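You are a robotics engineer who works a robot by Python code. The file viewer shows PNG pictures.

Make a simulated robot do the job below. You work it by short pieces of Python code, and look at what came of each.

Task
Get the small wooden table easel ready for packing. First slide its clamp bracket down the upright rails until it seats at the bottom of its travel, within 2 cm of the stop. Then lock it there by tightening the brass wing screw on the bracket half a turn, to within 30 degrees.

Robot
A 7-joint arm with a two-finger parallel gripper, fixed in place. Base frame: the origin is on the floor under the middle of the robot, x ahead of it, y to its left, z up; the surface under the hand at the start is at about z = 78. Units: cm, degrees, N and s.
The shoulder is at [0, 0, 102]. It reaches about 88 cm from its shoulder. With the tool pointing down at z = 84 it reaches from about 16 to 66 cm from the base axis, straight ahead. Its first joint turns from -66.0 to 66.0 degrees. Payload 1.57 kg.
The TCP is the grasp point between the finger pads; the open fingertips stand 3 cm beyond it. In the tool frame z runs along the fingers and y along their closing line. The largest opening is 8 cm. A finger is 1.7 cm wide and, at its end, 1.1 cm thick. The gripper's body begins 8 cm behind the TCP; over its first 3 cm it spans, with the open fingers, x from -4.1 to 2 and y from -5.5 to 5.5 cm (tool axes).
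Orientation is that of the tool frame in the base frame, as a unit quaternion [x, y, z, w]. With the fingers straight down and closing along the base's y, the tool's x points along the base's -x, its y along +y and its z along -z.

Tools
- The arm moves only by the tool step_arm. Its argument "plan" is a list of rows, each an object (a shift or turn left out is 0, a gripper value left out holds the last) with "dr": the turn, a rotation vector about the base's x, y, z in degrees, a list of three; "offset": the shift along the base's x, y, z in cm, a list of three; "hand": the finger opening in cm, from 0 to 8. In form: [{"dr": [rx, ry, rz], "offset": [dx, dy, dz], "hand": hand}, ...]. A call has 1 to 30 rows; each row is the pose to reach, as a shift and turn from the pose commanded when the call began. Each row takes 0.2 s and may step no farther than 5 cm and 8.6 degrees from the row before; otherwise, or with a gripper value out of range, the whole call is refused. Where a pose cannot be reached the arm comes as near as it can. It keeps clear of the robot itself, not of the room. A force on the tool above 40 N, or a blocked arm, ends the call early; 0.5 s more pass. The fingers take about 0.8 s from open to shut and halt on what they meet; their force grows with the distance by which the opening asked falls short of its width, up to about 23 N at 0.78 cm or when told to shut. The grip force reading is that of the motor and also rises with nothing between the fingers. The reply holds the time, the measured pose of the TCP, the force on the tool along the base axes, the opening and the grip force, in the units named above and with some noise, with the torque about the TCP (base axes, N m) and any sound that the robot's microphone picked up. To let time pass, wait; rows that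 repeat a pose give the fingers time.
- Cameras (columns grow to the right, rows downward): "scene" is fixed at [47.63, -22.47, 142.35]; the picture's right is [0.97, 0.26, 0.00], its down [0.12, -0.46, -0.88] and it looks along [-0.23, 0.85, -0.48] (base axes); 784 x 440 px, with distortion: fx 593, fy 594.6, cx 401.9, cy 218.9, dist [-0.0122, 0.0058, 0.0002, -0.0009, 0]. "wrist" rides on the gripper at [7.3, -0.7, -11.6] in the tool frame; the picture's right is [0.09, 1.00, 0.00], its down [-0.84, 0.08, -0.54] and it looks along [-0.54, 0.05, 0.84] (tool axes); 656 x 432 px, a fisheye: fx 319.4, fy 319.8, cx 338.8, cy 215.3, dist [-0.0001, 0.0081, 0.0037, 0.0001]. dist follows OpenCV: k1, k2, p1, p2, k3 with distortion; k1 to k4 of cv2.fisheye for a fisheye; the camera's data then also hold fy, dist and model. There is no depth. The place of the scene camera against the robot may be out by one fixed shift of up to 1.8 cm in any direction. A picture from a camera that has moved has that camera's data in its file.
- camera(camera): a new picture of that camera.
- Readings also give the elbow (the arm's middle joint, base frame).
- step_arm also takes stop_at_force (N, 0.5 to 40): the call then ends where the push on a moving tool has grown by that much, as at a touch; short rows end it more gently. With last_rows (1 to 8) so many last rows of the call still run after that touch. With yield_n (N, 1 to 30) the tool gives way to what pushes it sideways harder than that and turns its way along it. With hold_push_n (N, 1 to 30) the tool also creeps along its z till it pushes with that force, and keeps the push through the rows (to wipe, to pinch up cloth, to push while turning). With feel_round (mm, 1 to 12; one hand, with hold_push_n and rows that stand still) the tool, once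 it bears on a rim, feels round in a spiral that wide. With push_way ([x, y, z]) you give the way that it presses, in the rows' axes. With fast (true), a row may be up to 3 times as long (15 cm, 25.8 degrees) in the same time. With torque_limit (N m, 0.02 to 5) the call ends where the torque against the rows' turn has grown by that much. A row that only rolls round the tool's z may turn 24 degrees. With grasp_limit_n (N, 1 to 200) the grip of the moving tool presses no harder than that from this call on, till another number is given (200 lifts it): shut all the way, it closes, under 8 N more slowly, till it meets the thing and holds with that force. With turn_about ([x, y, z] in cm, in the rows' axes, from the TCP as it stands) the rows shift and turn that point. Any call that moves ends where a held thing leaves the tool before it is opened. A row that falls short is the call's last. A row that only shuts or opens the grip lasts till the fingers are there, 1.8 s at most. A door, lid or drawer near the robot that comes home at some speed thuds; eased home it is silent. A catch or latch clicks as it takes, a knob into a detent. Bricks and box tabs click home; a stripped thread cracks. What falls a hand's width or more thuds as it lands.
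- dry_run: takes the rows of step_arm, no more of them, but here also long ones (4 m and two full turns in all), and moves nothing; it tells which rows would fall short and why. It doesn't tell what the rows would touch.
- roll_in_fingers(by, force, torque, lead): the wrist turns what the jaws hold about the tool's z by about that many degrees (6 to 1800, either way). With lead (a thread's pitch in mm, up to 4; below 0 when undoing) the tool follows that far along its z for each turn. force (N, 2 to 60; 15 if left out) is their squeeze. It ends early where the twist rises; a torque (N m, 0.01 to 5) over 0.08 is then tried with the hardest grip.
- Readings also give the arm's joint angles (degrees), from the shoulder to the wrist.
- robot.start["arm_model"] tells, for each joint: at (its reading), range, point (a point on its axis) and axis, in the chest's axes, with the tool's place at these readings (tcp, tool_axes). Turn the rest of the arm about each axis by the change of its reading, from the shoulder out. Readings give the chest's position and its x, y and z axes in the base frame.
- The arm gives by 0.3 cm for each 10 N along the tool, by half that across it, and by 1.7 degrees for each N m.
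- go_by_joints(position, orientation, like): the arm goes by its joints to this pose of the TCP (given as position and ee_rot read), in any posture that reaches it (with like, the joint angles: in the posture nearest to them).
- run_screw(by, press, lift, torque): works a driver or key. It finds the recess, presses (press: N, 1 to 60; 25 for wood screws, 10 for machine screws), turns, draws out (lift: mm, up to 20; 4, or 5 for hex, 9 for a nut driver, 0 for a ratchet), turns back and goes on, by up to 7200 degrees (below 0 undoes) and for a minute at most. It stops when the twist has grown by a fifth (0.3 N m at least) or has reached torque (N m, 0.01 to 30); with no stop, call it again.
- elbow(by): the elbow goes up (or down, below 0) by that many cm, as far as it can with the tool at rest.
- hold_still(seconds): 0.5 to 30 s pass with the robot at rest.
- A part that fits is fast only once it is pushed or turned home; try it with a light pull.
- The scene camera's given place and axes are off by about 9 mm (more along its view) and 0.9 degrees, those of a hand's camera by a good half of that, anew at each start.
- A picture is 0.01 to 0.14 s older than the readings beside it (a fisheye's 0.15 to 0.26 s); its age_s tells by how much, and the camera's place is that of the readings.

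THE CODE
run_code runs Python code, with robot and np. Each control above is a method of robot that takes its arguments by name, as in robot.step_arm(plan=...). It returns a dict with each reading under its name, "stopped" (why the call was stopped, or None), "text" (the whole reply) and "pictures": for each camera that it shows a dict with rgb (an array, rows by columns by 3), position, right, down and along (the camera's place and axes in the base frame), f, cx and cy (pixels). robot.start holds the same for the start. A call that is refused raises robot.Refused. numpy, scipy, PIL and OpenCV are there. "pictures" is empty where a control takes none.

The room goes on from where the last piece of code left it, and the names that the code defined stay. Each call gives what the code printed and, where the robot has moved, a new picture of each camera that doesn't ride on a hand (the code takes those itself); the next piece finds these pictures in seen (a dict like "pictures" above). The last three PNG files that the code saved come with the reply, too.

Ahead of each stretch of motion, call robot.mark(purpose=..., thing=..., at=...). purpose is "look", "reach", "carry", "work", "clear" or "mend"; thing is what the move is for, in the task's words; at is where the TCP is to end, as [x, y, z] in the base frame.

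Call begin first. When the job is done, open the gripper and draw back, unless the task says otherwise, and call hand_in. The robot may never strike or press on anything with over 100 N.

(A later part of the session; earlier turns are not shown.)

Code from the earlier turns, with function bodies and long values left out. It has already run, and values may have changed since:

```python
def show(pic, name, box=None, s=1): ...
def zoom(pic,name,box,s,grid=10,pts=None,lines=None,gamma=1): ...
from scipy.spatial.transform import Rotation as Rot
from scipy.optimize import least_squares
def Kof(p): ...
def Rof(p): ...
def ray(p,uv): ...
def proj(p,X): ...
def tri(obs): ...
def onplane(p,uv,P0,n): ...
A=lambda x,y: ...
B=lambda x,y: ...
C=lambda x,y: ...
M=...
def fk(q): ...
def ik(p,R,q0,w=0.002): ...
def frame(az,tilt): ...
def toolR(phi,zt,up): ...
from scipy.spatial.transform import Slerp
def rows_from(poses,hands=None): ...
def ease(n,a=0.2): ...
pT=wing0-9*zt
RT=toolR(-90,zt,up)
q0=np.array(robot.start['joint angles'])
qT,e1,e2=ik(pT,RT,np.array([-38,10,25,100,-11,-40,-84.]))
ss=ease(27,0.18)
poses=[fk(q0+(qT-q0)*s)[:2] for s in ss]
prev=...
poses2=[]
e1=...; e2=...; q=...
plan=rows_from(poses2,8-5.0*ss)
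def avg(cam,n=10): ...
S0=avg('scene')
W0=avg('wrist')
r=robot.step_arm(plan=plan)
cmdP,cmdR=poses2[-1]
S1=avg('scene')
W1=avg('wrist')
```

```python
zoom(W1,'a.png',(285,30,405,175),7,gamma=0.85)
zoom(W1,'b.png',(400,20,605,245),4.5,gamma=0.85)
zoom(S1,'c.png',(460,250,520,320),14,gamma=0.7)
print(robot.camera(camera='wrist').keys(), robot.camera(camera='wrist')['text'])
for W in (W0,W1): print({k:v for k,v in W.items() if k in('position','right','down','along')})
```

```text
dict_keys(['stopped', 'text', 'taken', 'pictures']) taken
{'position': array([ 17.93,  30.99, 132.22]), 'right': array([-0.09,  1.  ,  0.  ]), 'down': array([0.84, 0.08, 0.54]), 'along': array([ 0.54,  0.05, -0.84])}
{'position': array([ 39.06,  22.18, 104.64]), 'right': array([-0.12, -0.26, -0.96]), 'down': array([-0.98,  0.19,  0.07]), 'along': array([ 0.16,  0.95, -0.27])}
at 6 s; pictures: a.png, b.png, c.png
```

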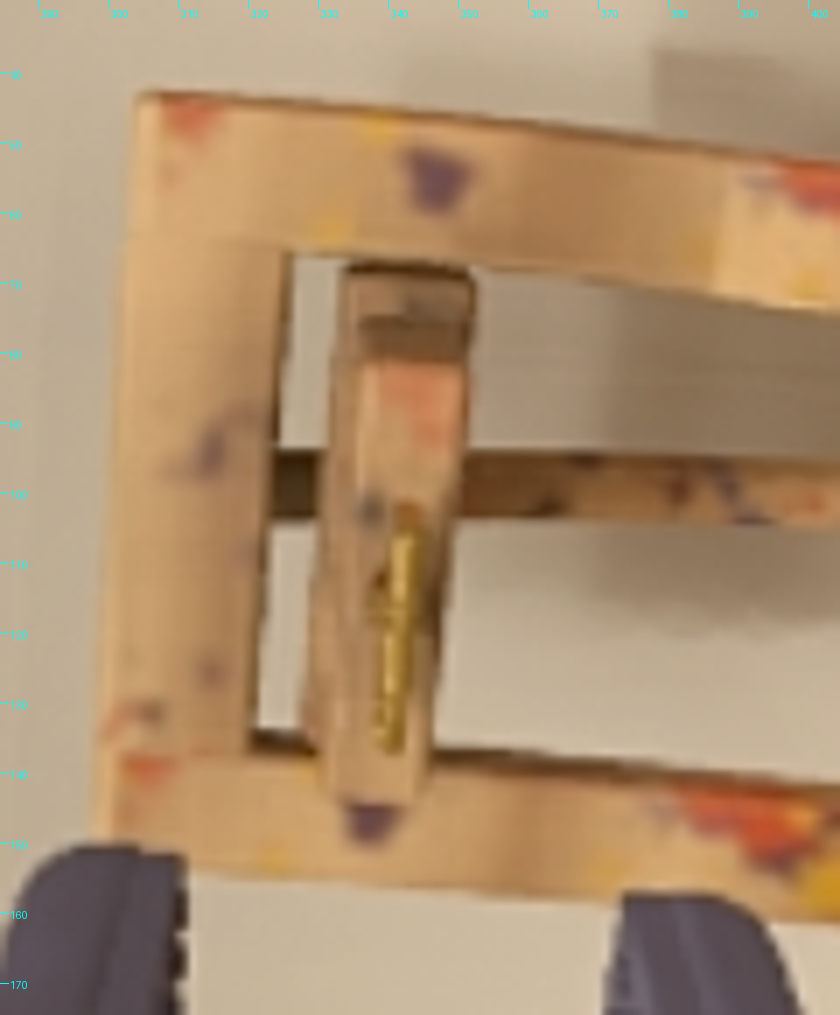

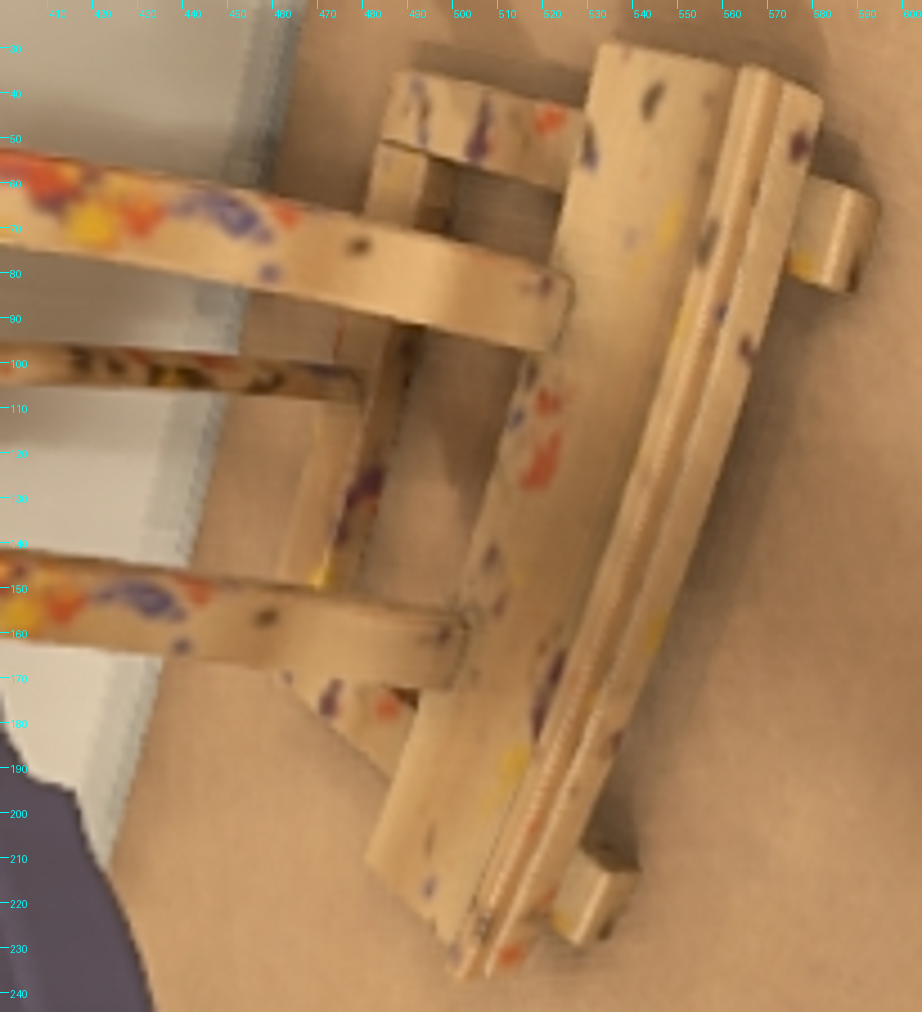

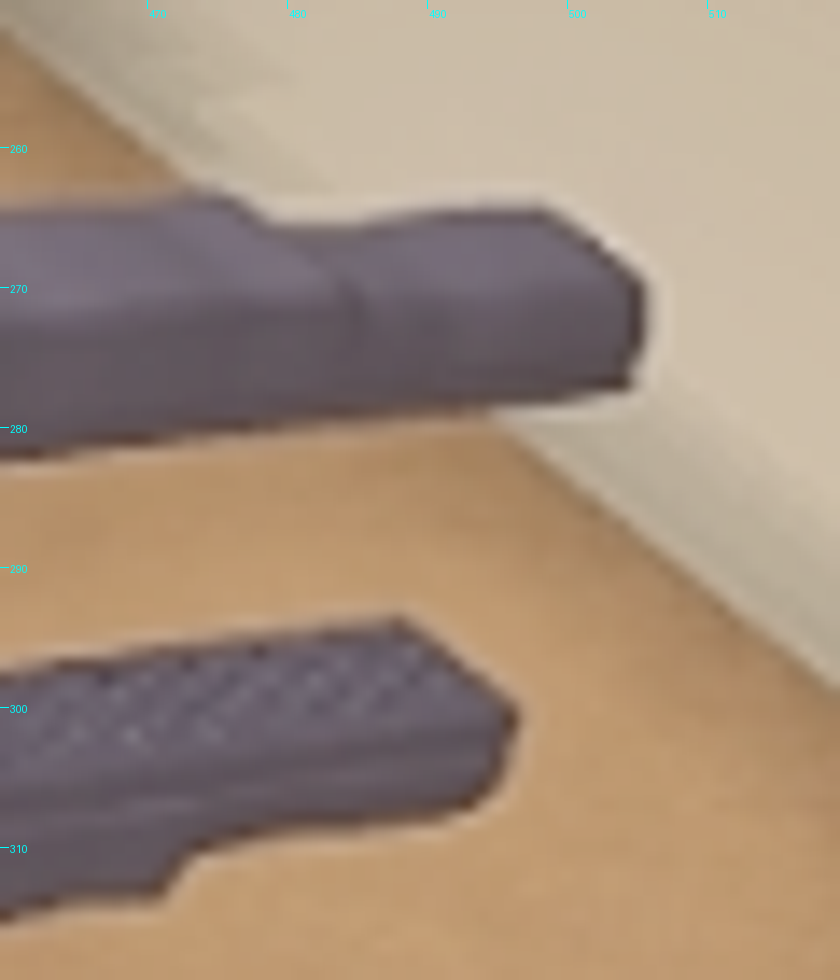

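```python
zoom(W0,'a.png',(235,0,455,180),5,gamma=0.8,grid=20)
zoom(S0,'b.png',(200,200,460,440),4,gamma=0.8,grid=20)
zoom(W0,'c.png',(480,0,656,150),6,gamma=0.8,grid=20)
```

```text
at 6 s; pictures: a.png, b.png, c.png
```

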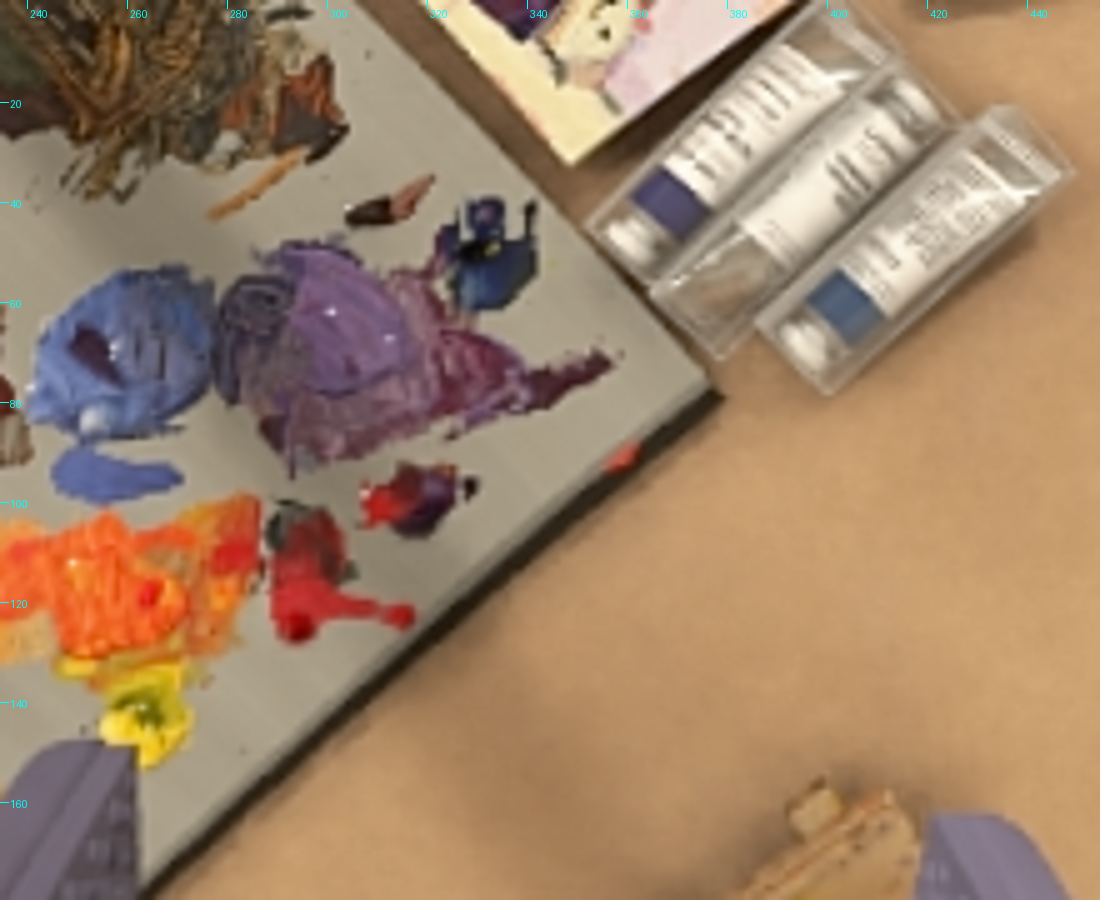

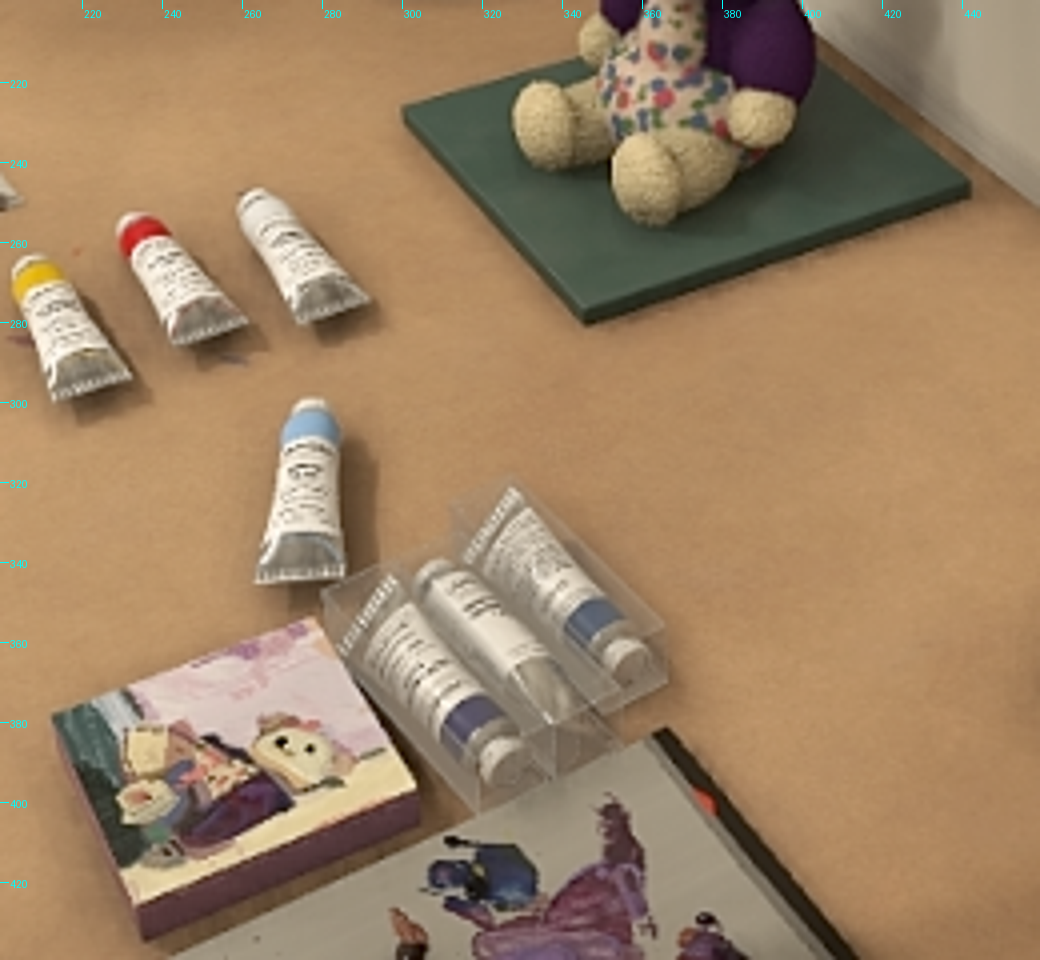

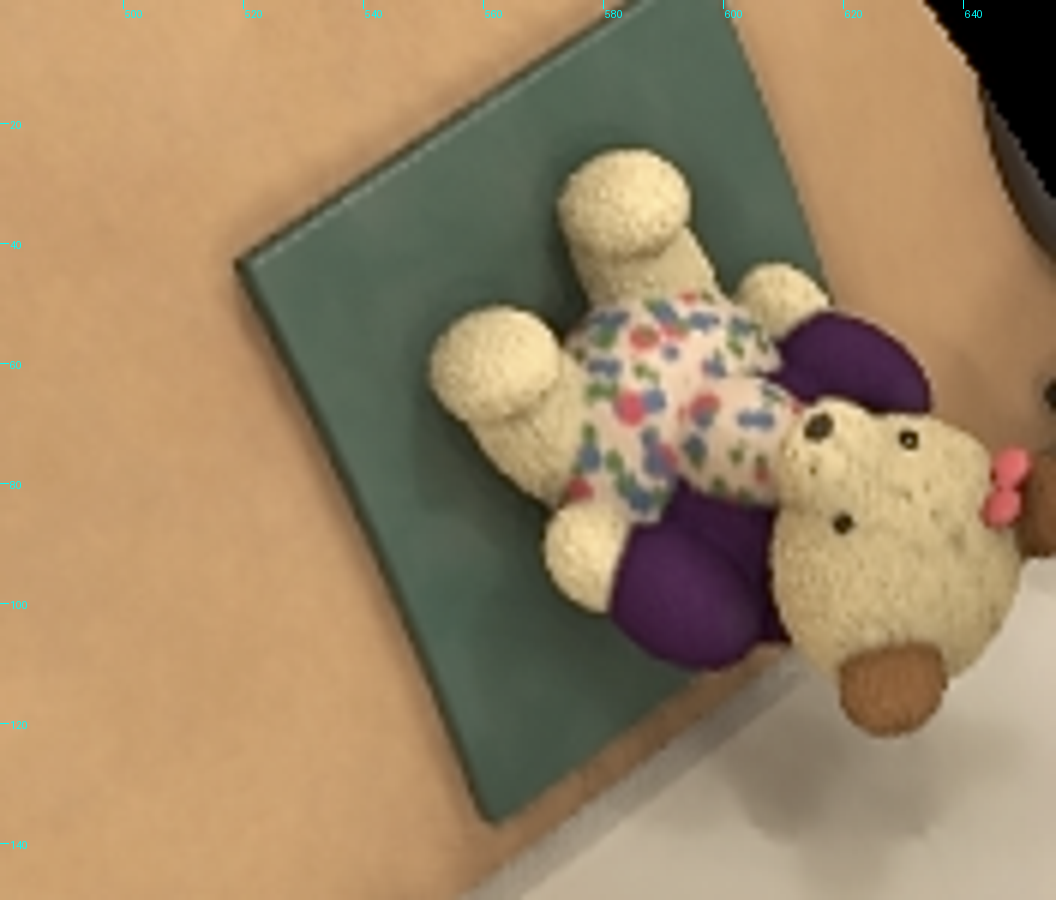

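```python
Z=lambda x0,y0,s:(lambda x,y:(x0+x/s-.5,y0+y/s-.5))
A1=Z(285,30,7);B1=Z(400,20,4.5);C1=Z(460,250,14);A0=Z(235,0,5);BS=Z(200,200,4);C0=Z(480,0,6);H=Z(0,0,2);FS=Z(190,0,5)
views={'W0':dict(pic=W0,p=np.array(robot.start['position']),R=Rot.from_quat(robot.start['ee_rot']).as_matrix(),w=8.0),
       'W1':dict(pic=W1,p=np.array(r['position']),R=Rot.from_quat(r['ee_rot']).as_matrix(),w=3.0)}
for v in views.values(): print(v['R'].T@(v['pic']['position']-v['p']), (v['R'].T@Rof(v['pic'])).T.round(4).tolist())
OB={k:{'S':a,'W0':b} for k,(a,b) in M.items()}
for k,uv in {'heartL':A1(372,822),'heartR':A1(436,180),'redTR':A1(190,116),'redTL':A1(147,771),'brTR':A1(362,361),'brTL':A1(335,800),'wingL':A1(390,750),'wingR':A1(406,535),'brdot':A1(372,511),
 'ledgeDark':B1(653,101),'ledgePur':B1(589,150),'baseRed':B1(549,120),'spotR':B1(359,245),'spotL':B1(265,618),'ledgeRed':B1(538,472),'ledgePur2':B1(549,690),'blueR':B1(231,212),'blueL':B1(146,600),'yelR':B1(93,229)}.items(): OB[k]['W1']=uv
OB['dotR']={'S':C(651,229),'W1':B1(269,272)}; OB['dotL']={'S':C(414,31),'W1':B1(181,646)}
OB['botR']={'S':C(603,480),'W1':B1(544,286)}; OB['botL']={'S':C(374,265),'W1':B1(442,635)}
OB['ledgeBlue']={'S':C(176,177),'W1':B1(429,887),'W0':B(577,122)}
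OB['ledgeRedL']={'S':C(92,226),'W1':B1(510,956)}
OB['lipdot']={'S':C(462,607),'W1':B1(746,349)}
OB['palRed']={'S':BS(705,803),'W0':A0(623,458),'W1':H(1237,693)}
OB['palDot']={'S':BS(705,919),'W0':A0(471,487)}
OB['palDot2']={'S':BS(452,843),'W0':A0(531,208)}
OB['eye']={'S':BS(310,749),'W0':A0(605,34)}
OB['canv']={'S':BS(417,790),'W0':A0(572,165)}
OB['g1']={'S':BS(586,308),'W0':C0(246,266)}
OB['g2']={'S':BS(969,182),'W0':C0(497,823)}
OB['pink']={'S':BS(664,98),'W0':C0(630,409)}
# fingertip corners: (view seen in, pose, sign x, sign y, uv)
FO=[('W0','W0',1,-1,A0(137,745)),('W0','W0',1,1,A0(930,815)),('W1','W1',1,-1,A1(186,856)),('W1','W1',1,1,A1(623,893)),
    ('S','W1',-1,1,C1(402,617)),('S','W1',1,1,C1(520,715)),('S','W1',1,-1,C1(632,388)),('S','W0',1,1,FS(737,708)),('S','W0',-1,1,FS(805,711))]
SIG={'brTL':2,'brTR':1.5,'wingL':1.5,'wingR':1.5,'ledgePur2':2,'ledgeRed':1.5,'ledgePur':1.5,'g1':1,'g2':1,'palRed':1}
def setcam(pic,pos,R):
    p=dict(pic);p['position']=pos;p['right'],p['down'],p['along']=R.T;return p
def ortho(R): return Rot.from_matrix(R).as_matrix()
def BA(verbose=True):
    keys=list(OB);vn=list(views)
    X0=np.array([tri([((S0 if v=='S' else views[v]['pic']),uv) for v,uv in OB[k].items()])[0] for k in keys])
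    nb=15+6*len(vn)
    def unpack(x):
        cams={'S':setcam(S0,S0['position']+x[:3],Rot.from_rotvec(np.radians(x[3:6])).as_matrix()@ortho(Rof(S0)))};T={}
        for i,n in enumerate(vn):
            v=views[n];e=x[15+6*i:21+6*i]
            p=v['p']+e[:3];R=Rot.from_rotvec(np.radians(e[3:])).as_matrix()@v['R'];T[n]=(p,R)
            cams[n]=setcam(v['pic'],p+R@(mp+x[6:9]),R@Rot.from_rotvec(np.radians(x[9:12])).as_matrix()@mR)
        return cams,T,x[nb:].reshape(-1,3)
    def f(x,lab=None):
        cams,T,X=unpack(x);res=[x[:3]/.7,x[3:6]/.6,x[6:9]/.35,x[9:12]/.35,x[12:15]/np.array([.05,.05,.1])]
        for i in range(len(vn)): res+= [x[15+6*i:18+6*i]/.07,x[18+6*i:21+6*i]/.15]
        for k,Xk in zip(keys,X):
            for v,uv in OB[k].items():
                e=proj(cams[v],Xk)[0]-uv;res.append(e/(.5*SIG.get(k,1)))
                if lab is not None and np.abs(e).max()>.8: print(k,v,e)
        for v,n,sx,sy,uv in FO:
            p,R=T[n];e=proj(cams[v],p+R@np.array([sx*(.83+x[12]),sy*(views[n]['w']/2+x[13]),3+x[14]]))[0]-uv;res.append(e/.6)
            if lab is not None: print('finger',v,n,sx,sy,e)
        return np.concatenate(res)
    s=least_squares(f,np.r_[np.zeros(nb),X0.ravel()],loss='soft_l1',f_scale=2)
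    if verbose: f(s.x,1); print('cost',s.cost,'\n',s.x[:nb].reshape(-1,3))
    cams,T,X=unpack(s.x);cov=np.linalg.inv(s.jac.T@s.jac);sd=np.sqrt(np.diag(cov))[nb:].reshape(-1,3)
    return cams,T,dict(zip(keys,X)),dict(zip(keys,sd)),s.x
mp=np.mean([v['R'].T@(v['pic']['position']-v['p']) for v in views.values()],0)
mR=Rot.from_matrix([v['R'].T@Rof(v['pic']) for v in views.values()]).mean().as_matrix()
cams,T,P,SD,xx=BA()
for k in P: print(k,P[k],SD[k])
```

```text
[  7.27  -0.7  -11.62] [[0.092, 0.9957, -0.0026], [-0.8358, 0.0759, -0.5438], [-0.5414, 0.0523, 0.8391]]
[  7.18  -0.6  -11.6 ] [[0.0922, 0.9957, -0.0014], [-0.8376, 0.0767, -0.5409], [-0.5385, 0.051, 0.8411]]
wingL W0 [-0.07 -1.24]
ledgeBlue W0 [0.54 8.32]
finger W0 W0 1 -1 [ 0.27 -0.  ]
finger W0 W0 1 1 [ 0.06 -0.12]
finger W1 W1 1 -1 [-0.13 -0.09]
finger W1 W1 1 1 [-0.04  0.13]
finger S W1 -1 1 [ 0.18 -0.22]
finger S W1 1 1 [ 0.25 -0.39]
finger S W1 1 -1 [-0.27  0.13]
finger S W0 1 1 [-0.29 -0.51]
finger S W0 -1 1 [-0.1   0.27]
cost 51.62719918989433 
 [[-0.66 -0.27  0.18]
 [-0.85 -0.26 -0.68]
 [-0.29 -0.09 -0.34]
 [ 0.12 -0.52 -0.07]
 [-0.02  0.08 -0.02]
 [ 0.04  0.    0.  ]
 [-0.01 -0.07  0.08]
 [-0.03 -0.   -0.  ]
 [ 0.06  0.05 -0.02]]
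heartL [48.71 47.23 97.11] [0.1  0.14 0.11]
heartR [54.4  41.57 97.15] [0.12 0.13 0.11]
redTR [55.26 41.74 99.87] [0.12 0.13 0.1 ]
redTL [49.5  47.38 99.86] [0.1  0.14 0.1 ]
brTL [47.81 44.27 98.41] [0.12 0.19 0.13]
brTR [51.31 40.9  98.54] [0.12 0.15 0.11]
wingL [47.42 42.04 98.42] [0.11 0.15 0.11]
wingR [49.   40.45 98.48] [0.11 0.14 0.11]
brdot [50.03 41.8  98.35] [0.1  0.13 0.1 ]
ledgeDark [54.42 34.8  81.15] [0.15 0.14 0.19]
ledgePur [54.39 36.69 81.23] [0.17 0.17 0.22]
baseRed [56.59 38.24 79.79] [0.16 0.15 0.2 ]
spotR [52.62 39.39 86.18] [0.13 0.15 0.16]
spotL [46.94 45.01 86.18] [0.11 0.16 0.17]
ledgeRed [48.94 40.8  81.19] [0.14 0.19 0.24]
ledgePur2 [44.51 42.05 81.2 ] [0.14 0.24 0.3 ]
blueR [53.15 39.79 88.8 ] [0.13 0.14 0.15]
blueL [47.45 45.48 88.76] [0.11 0.16 0.15]
yelR [53.02 40.72 91.35] [0.13 0.15 0.14]
dotR [52.29 40.31 87.83] [0.14 0.17 0.17]
dotL [46.61 45.8  87.9 ] [0.12 0.28 0.23]
botR [52.05 38.58 81.86] [0.15 0.17 0.21]
botL [46.36 44.03 82.03] [0.13 0.29 0.3 ]
ledgeBlue [41.16 45.89 82.08] [0.11 0.19 0.22]
ledgeRedL [39.37 44.93 80.89] [0.11 0.57 0.59]
lipdot [49.26 35.33 80.49] [0.14 0.15 0.22]
palRed [28.33 35.08 79.05] [0.12 0.13 0.19]
palDot [29.83 30.17 79.06] [0.14 0.14 0.21]
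palDot2 [20.26 31.28 78.88] [0.14 0.15 0.22]
eye [14.3  32.97 80.22] [0.15 0.15 0.23]
canv [18.63 32.39 79.91] [0.14 0.15 0.22]
g1 [14.63 61.89 79.82] [0.15 0.33 0.38]
g2 [29.55 77.42 79.61] [0.16 0.48 0.43]
pink [14.92 73.49 84.56] [0.17 0.5  0.45]
at 6 s; pictures: none, as the robot has not moved
```

```python
del OB['ledgeBlue']['W0']; SIG['wingL']=2.5
cams,T,P,SD,xx=BA()
def easel(P):
    lat=np.mean([P[a+'R']-P[a+'L'] for a in ['heart','spot','blue','dot','bot']],0); print('lat',lat,np.degrees(np.arctan2(lat[0],-lat[1])))
    F=np.array([P[k] for k in ['heartL','heartR','redTR','redTL','spotR','spotL','blueR','blueL','yelR','dotR','dotL','botR','botL']])
    c=F.mean(0);n=np.linalg.svd(F-c)[2][2];n*=np.sign(n[0]);print('n',n,'az',np.degrees(np.arctan2(n[1],n[0])),'tilt',np.degrees(np.arcsin(-n[2])))
    return np.degrees(np.arctan2(lat[0],-lat[1])),np.degrees(np.arcsin(-n[2]))
az,tilt=easel(P)
zt,rt,up=frame(az,tilt)
wing=(P['wingL']+P['wingR'])/2; print(wing)
for k in P: print(k, np.array([rt,up,-zt])@(P[k]-wing))
E=lambda a,b,c: wing+a*rt+b*up+c*-zt
def box(a0,a1,b0,b1,c0,c1):
    L=[]
    for b in (b0,b1): L.append([E(a0,b,c0),E(a1,b,c0),E(a1,b,c1),E(a0,b,c1),E(a0,b,c0)])
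    for a in (a0,a1):
        for c in (c0,c1): L.append([E(a,b0,c),E(a,b1,c)])
    return L
L=box(-1.2,1.2,-.15,.15,-1.1,0)+box(-2.4,2.4,-.6,.6,-4.6,-1.7)
zoom(S1,'a.png',(520,255,590,305),14,lines=[proj(cams['S'],np.array(l)) for l in L],gamma=.7)
zoom(W1,'b.png',(315,60,375,155),10,lines=[proj(cams['W1'],np.array(l)) for l in L],gamma=.8)
zoom(W0,'c.png',(375,250,430,295),16,lines=[proj(cams['W0'],np.array(l)) for l in L],gamma=.8)
```

```text
wingL W0 [-0.06 -1.2 ]
finger W0 W0 1 -1 [ 0.29 -0.02]
finger W0 W0 1 1 [ 0.04 -0.13]
finger W1 W1 1 -1 [-0.14 -0.1 ]
finger W1 W1 1 1 [-0.05  0.12]
finger S W1 -1 1 [ 0.18 -0.2 ]
finger S W1 1 1 [ 0.23 -0.38]
finger S W1 1 -1 [-0.28  0.13]
finger S W0 1 1 [-0.25 -0.52]
finger S W0 -1 1 [-0.08  0.25]
cost 18.96363279988631 
 [[-0.68 -0.25  0.21]
 [-0.87 -0.27 -0.69]
 [-0.3  -0.08 -0.35]
 [ 0.14 -0.5  -0.06]
 [-0.02  0.09 -0.02]
 [ 0.04  0.    0.  ]
 [-0.01 -0.08  0.09]
 [-0.03 -0.   -0.  ]
 [ 0.07  0.05 -0.02]]
lat [ 5.69 -5.58 -0.03] 45.535345015860095
n [ 0.68  0.69 -0.25] az 45.516018327063016 tilt 14.254359080386092
[48.21 41.24 98.46]
heartL [-3.84 -0.16 -4.81]
heartR [ 4.19 -0.13 -4.75]
redTR [ 4.68  2.68 -4.78]
redTL [-3.38  2.67 -4.77]
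brTL [-2.41  0.42 -1.83]
brTR [ 2.45  0.56 -1.84]
wingL [-1.12 -0.02 -0.02]
wingR [1.12 0.02 0.02]
brdot [ 0.91  0.31 -1.64]
ledgeDark [  8.94 -16.84  -4.02]
ledgePur [  7.6  -16.43  -5.29]
baseRed [  8.08 -17.18  -8.2 ]
spotR [  4.45 -11.46  -4.73]
spotL [ -3.54 -11.45  -4.76]
ledgeRed [  0.83 -16.69  -4.44]
ledgePur2 [ -3.2  -17.22  -2.29]
blueR [ 4.54 -8.76 -4.72]
blueL [-3.51 -8.78 -4.8 ]
yelR [ 3.8  -6.15 -4.65]
dotR [ 3.56 -9.76 -4.75]
dotL [-4.34 -9.71 -4.67]
botR [  4.6  -15.9   -4.87]
botL [ -3.28 -15.76  -4.74]
ledgeBlue [ -8.69 -16.67  -3.09]
ledgeRedL [ -8.93 -17.94  -0.93]
lipdot [  4.88 -18.28  -1.06]
palRed [ -9.87 -23.31  12.99]
palDot [ -5.36 -23.9   15.37]
palDot2 [-12.97 -25.54  21.05]
eye [-18.4  -24.98  24.26]
canv [-14.9  -24.63  21.64]
g1 [-38.44 -20.25   3.92]
g2 [-38.67 -15.16 -17.02]
pink [-46.37 -13.58  -3.15]
at 6 s; pictures: a.png, b.png, c.png
```

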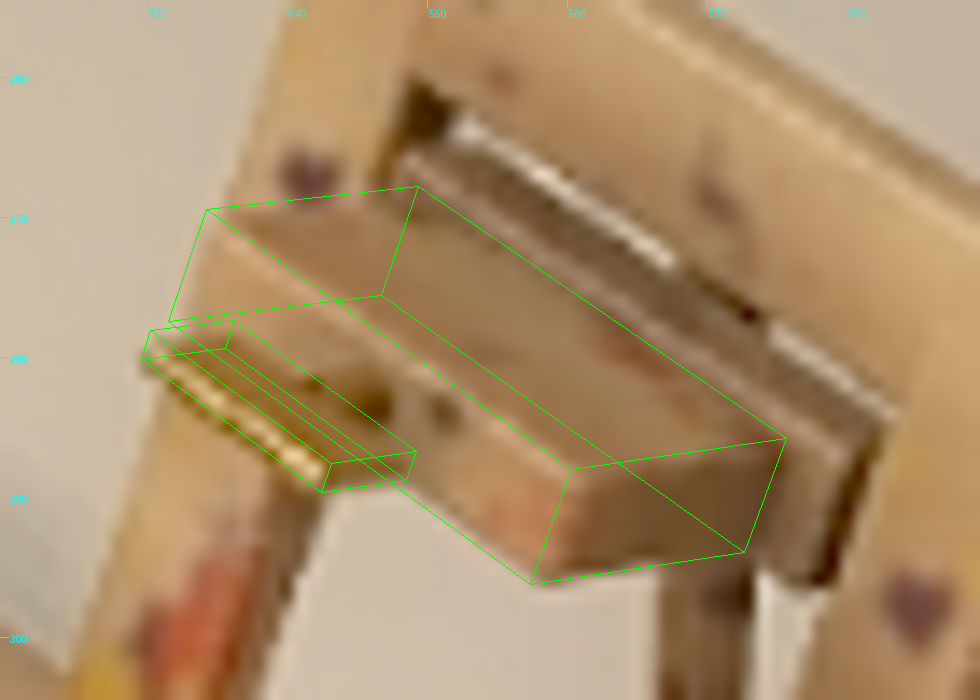

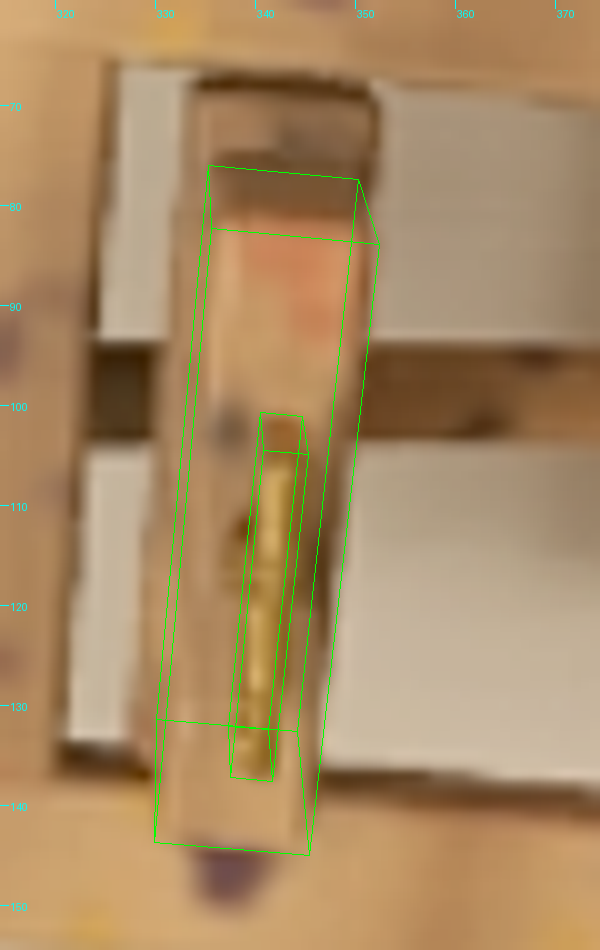

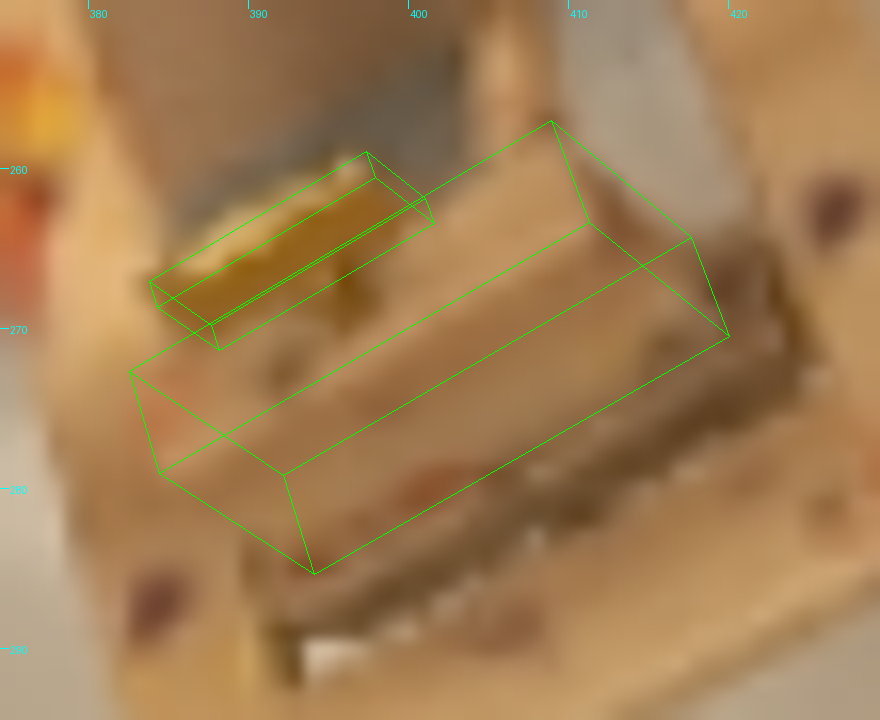

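```python
az,tilt=45.5,14.2
zt,rt,up=frame(az,tilt)
# take the measured pose as the base of the commanded one
pm,Rm=T['W1']; print(pm-cmdP, np.degrees(Rot.from_matrix(Rm@cmdR.T).as_rotvec()))
cmdP=(pm+cmdP)/2+ (pm-cmdP)*0.25
pG=wing-2.25*zt; RG=toolR(-90,zt,up)
ss=ease(9,0.35); sl=Slerp([0,1],Rot.from_matrix([cmdR,RG]))
ctrl=pG-3.5*zt
poses=[((1-s)**2*cmdP+2*s*(1-s)*ctrl+s*s*pG,sl(min(1,s*1.5)).as_matrix()) for s in ss]
plan=rows_from(poses,3-1.2*ss)
robot.mark(purpose='reach',thing='brass wing screw on the clamp bracket',at=[float(v) for v in pG])
r=robot.step_arm(plan=plan); print(r['text'],r['stopped'])
cmdP,cmdR=poses[-1]
S2=avg('scene'); W2=avg('wrist')
views['W2']=dict(pic=W2,p=np.array(r['position']),R=Rot.from_quat(r['ee_rot']).as_matrix(),w=1.8)
print(np.array([rt,up,-zt])@(np.array(r['position'])-wing), np.degrees(Rot.from_matrix(views['W2']['R']@RG.T).as_rotvec()))
zoom(W2,'a.png',(280,70,410,220),7,gamma=.8)
zoom(S2,'b.png',(500,240,610,320),9,gamma=.7)
show(W2,'c.png',None,2)
```

```text
[-0.03 -0.01  0.14] [-0.26  0.29 -0.07]
t: 8.0
position: [46.74, 39.71, 99.06]
ee_rot: [0.732, -0.298, 0.229, -0.568]
force: [-0.3, 1.1, 0.1]
moment: [0.02, 0.01, 0.0]
width: 1.83
gripper_force: 0.1
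joint angles: [-37.4, -4.4, 78.9, 59.4, -16.4, -30.3, -77.6]
elbow: [13.42, 10.54, 122.73]
joints allow a turn about the tool's z of: [250.0, -100.0]
chest position: [-0.05, -0.09, 101.98]
chest axes: [[1.0, 0.0, 0.0], [0.0, 1.0, 0.0], [0.0, 0.0, 1.0]] None
[0.02 0.06 2.2 ] [-0.05  0.31  0.34]
at 8 s; pictures: scene, a.png, b.png, c.png
```

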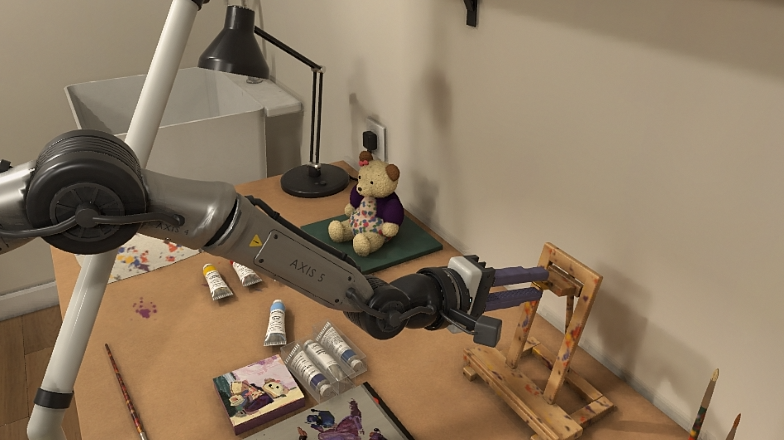

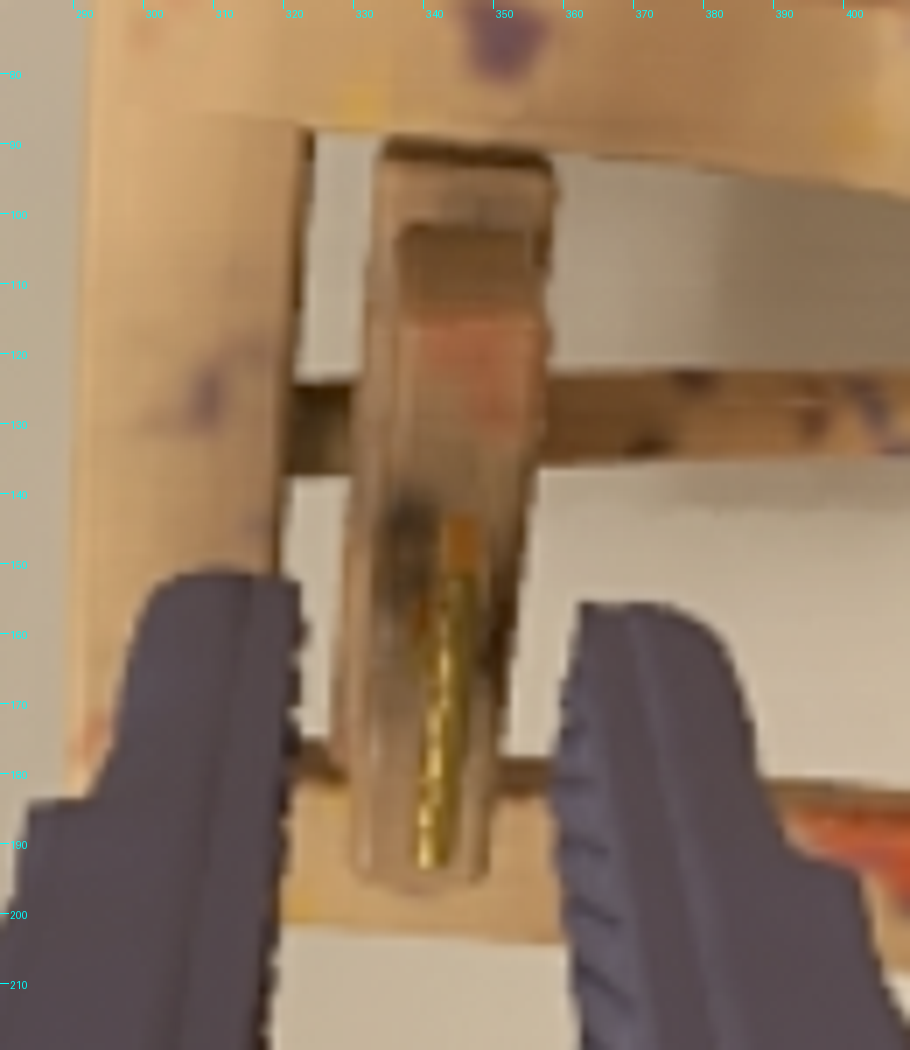

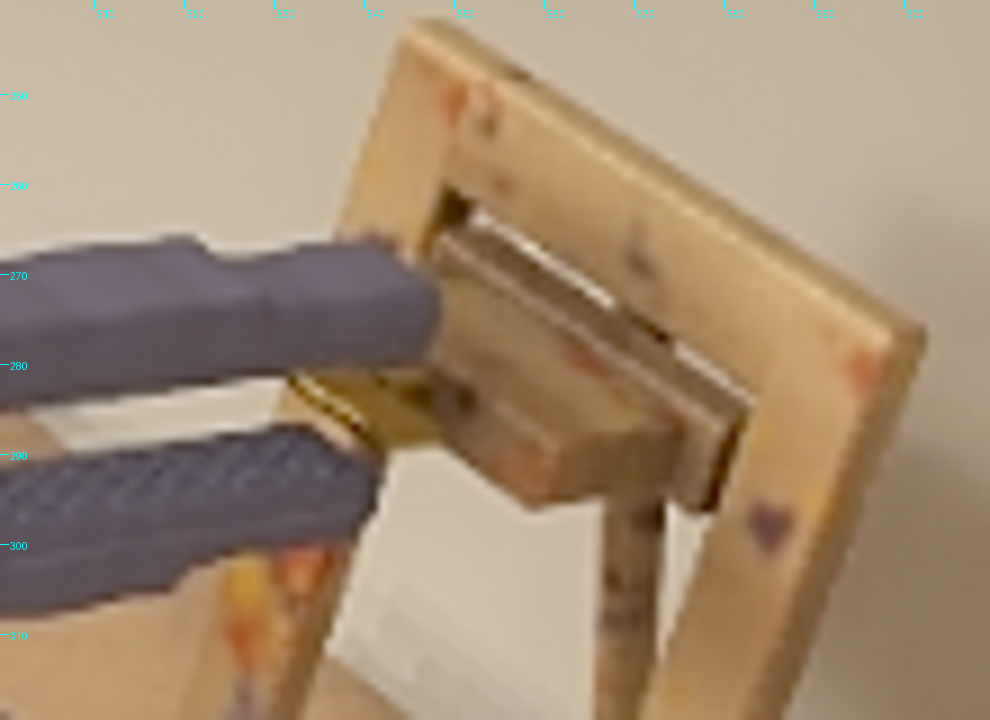

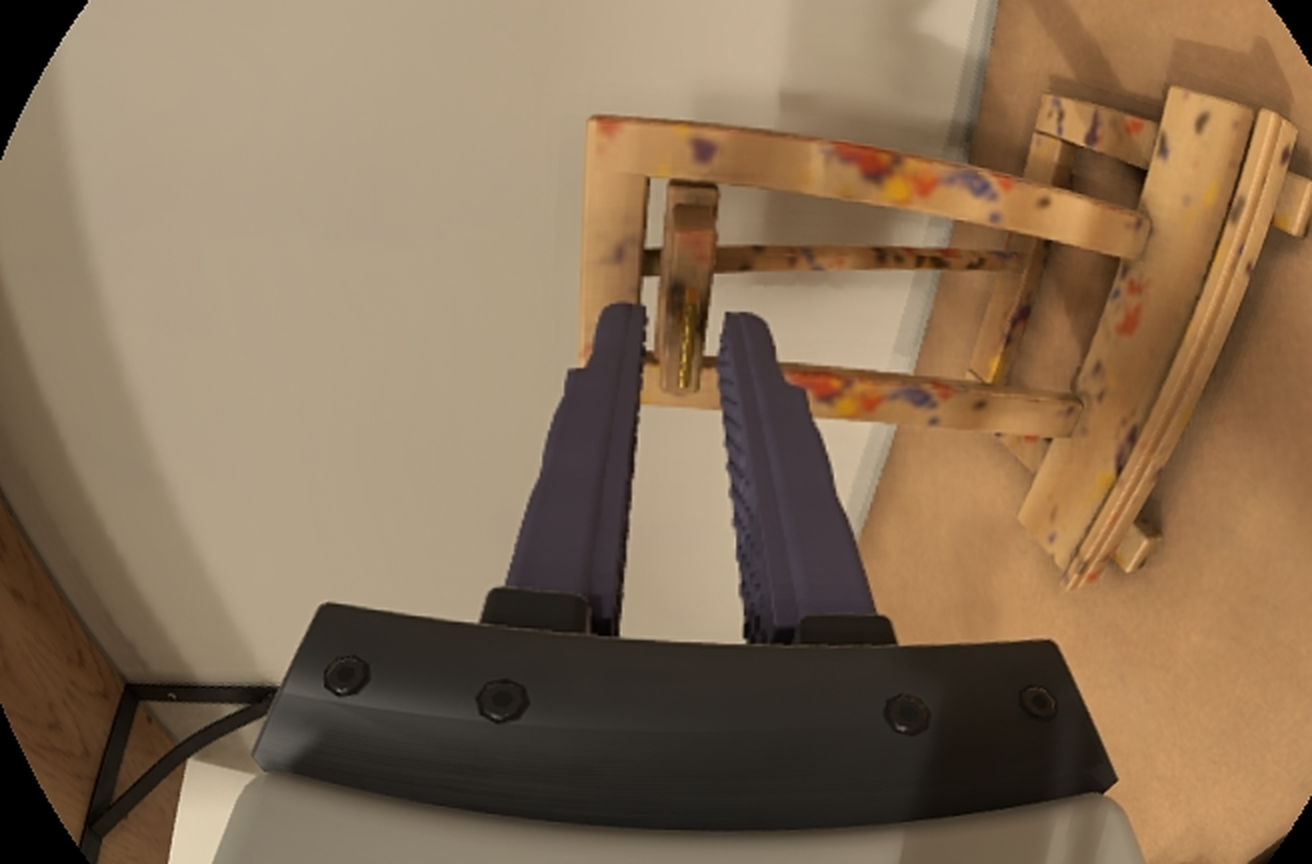

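```python
A2=Z(280,70,7);B2=Z(500,240,9)
for k,uv in {'heartR':H(704,151),'redTR':H(606,127),'wingL':A2(431,866),'wingR':A2(460,578),'spotR':H(1044,202),'spotL':H(1000,404),'dotR':H(995,218),'dotL':H(933,421),'botR':H(1127,224),'botL':H(1066,408),'ledgeDark':H(1201,121),'baseRed':H(1134,126),'yelR':H(898,191),'lipdot':H(1250,267)}.items(): OB[k]['W2']=uv
FO+=[('W2','W2',1,-1,A2(299,583)),('W2','W2',1,1,A2(583,603)),('S','W2',-1,1,B2(303,420)),('S','W2',1,1,B2(386,465)),('S','W2',1,-1,B2(428,358))]
cams,T,P,SD,xx=BA()
easel(P)
w2=(P['wingL']+P['wingR'])/2; p,R=T['W2']; print(w2,'wing in tool',R.T@(w2-p),R.T@(P['wingL']-p),R.T@(P['wingR']-p),R.T@((P['brTL']+P['brTR'])/2-p),R.T@((P['heartL']+P['heartR'])/2-p), p-cmdP)
L=box(-1.2,1.2,-.15,.15,-0.95,0)+box(-2.45,2.45,-.6,.6,-4.6,-1.7)
zoom(W2,'a.png',(300,85,390,205),8,lines=[proj(cams['W2'],np.array(l)) for l in L],gamma=.8)
```

```text
wingL W0 [-0.12 -1.07]
spotL S [0.17 0.93]
spotL W1 [ 1.11 -0.07]
spotL W2 [-9.21  0.35]
botR S [ 1.23 -0.45]
botR W1 [-0.9   0.61]
botR W2 [ 2.96 -0.11]
finger W0 W0 1 -1 [0.22 0.07]
finger W0 W0 1 1 [ 0.17 -0.3 ]
finger W1 W1 1 -1 [-0.29 -0.11]
finger W1 W1 1 1 [0.2  0.04]
finger S W1 -1 1 [ 0.25 -0.1 ]
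finger S W1 1 1 [ 0.3  -0.28]
finger S W1 1 -1 [-0.16  0.11]
finger S W0 1 1 [-0.17 -0.51]
finger S W0 -1 1 [-0.    0.28]
finger W2 W2 1 -1 [ 0.44 -0.2 ]
finger W2 W2 1 1 [-0.76  0.34]
finger S W2 -1 1 [ 0.13 -0.37]
finger S W2 1 1 [-0.38  1.1 ]
finger S W2 1 -1 [-0.22 -0.6 ]
cost 79.20155876846178 
 [[-0.84 -0.36  0.35]
 [-0.94 -0.4  -0.81]
 [-0.29 -0.1  -0.36]
 [ 0.05 -0.5   0.01]
 [-0.02  0.1  -0.  ]
 [ 0.03  0.    0.01]
 [-0.03 -0.09  0.11]
 [ 0.01 -0.   -0.05]
 [ 0.07 -0.05 -0.03]
 [-0.03  0.01  0.04]
 [ 0.    0.17 -0.02]]
lat [ 5.7  -5.61  0.  ] 45.431494240690895
n [ 0.68  0.69 -0.23] az 45.3119099684798 tilt 13.17621072276439
[48.29 41.26 98.42] wing in tool [0.07 0.11 2.31] [-1.06  0.12  2.32] [1.2  0.09 2.31] [ 0.09 -0.38  4.15] [0.26 0.25 7.12] [0.03 0.04 0.09]
at 8 s; pictures: a.png
```

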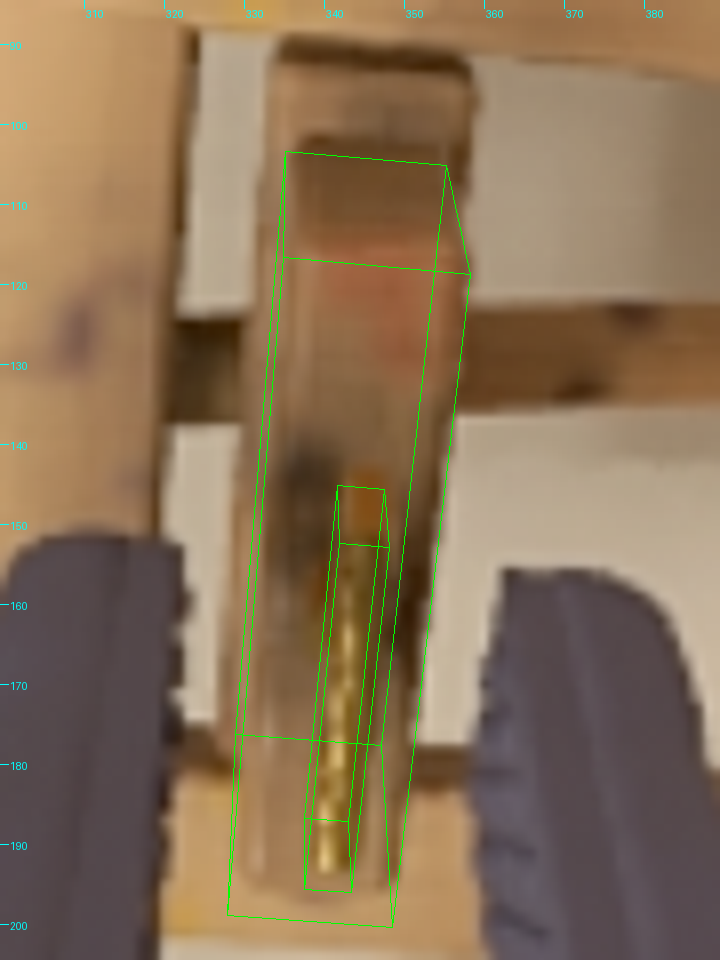

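```python
zoom(W2,'a.png',(430,30,656,240),4.5,gamma=.85,grid=20)
zoom(W2,'b.png',(285,45,470,215),5.5,gamma=.85,grid=20)
```

```text
at 8 s; pictures: a.png, b.png
```

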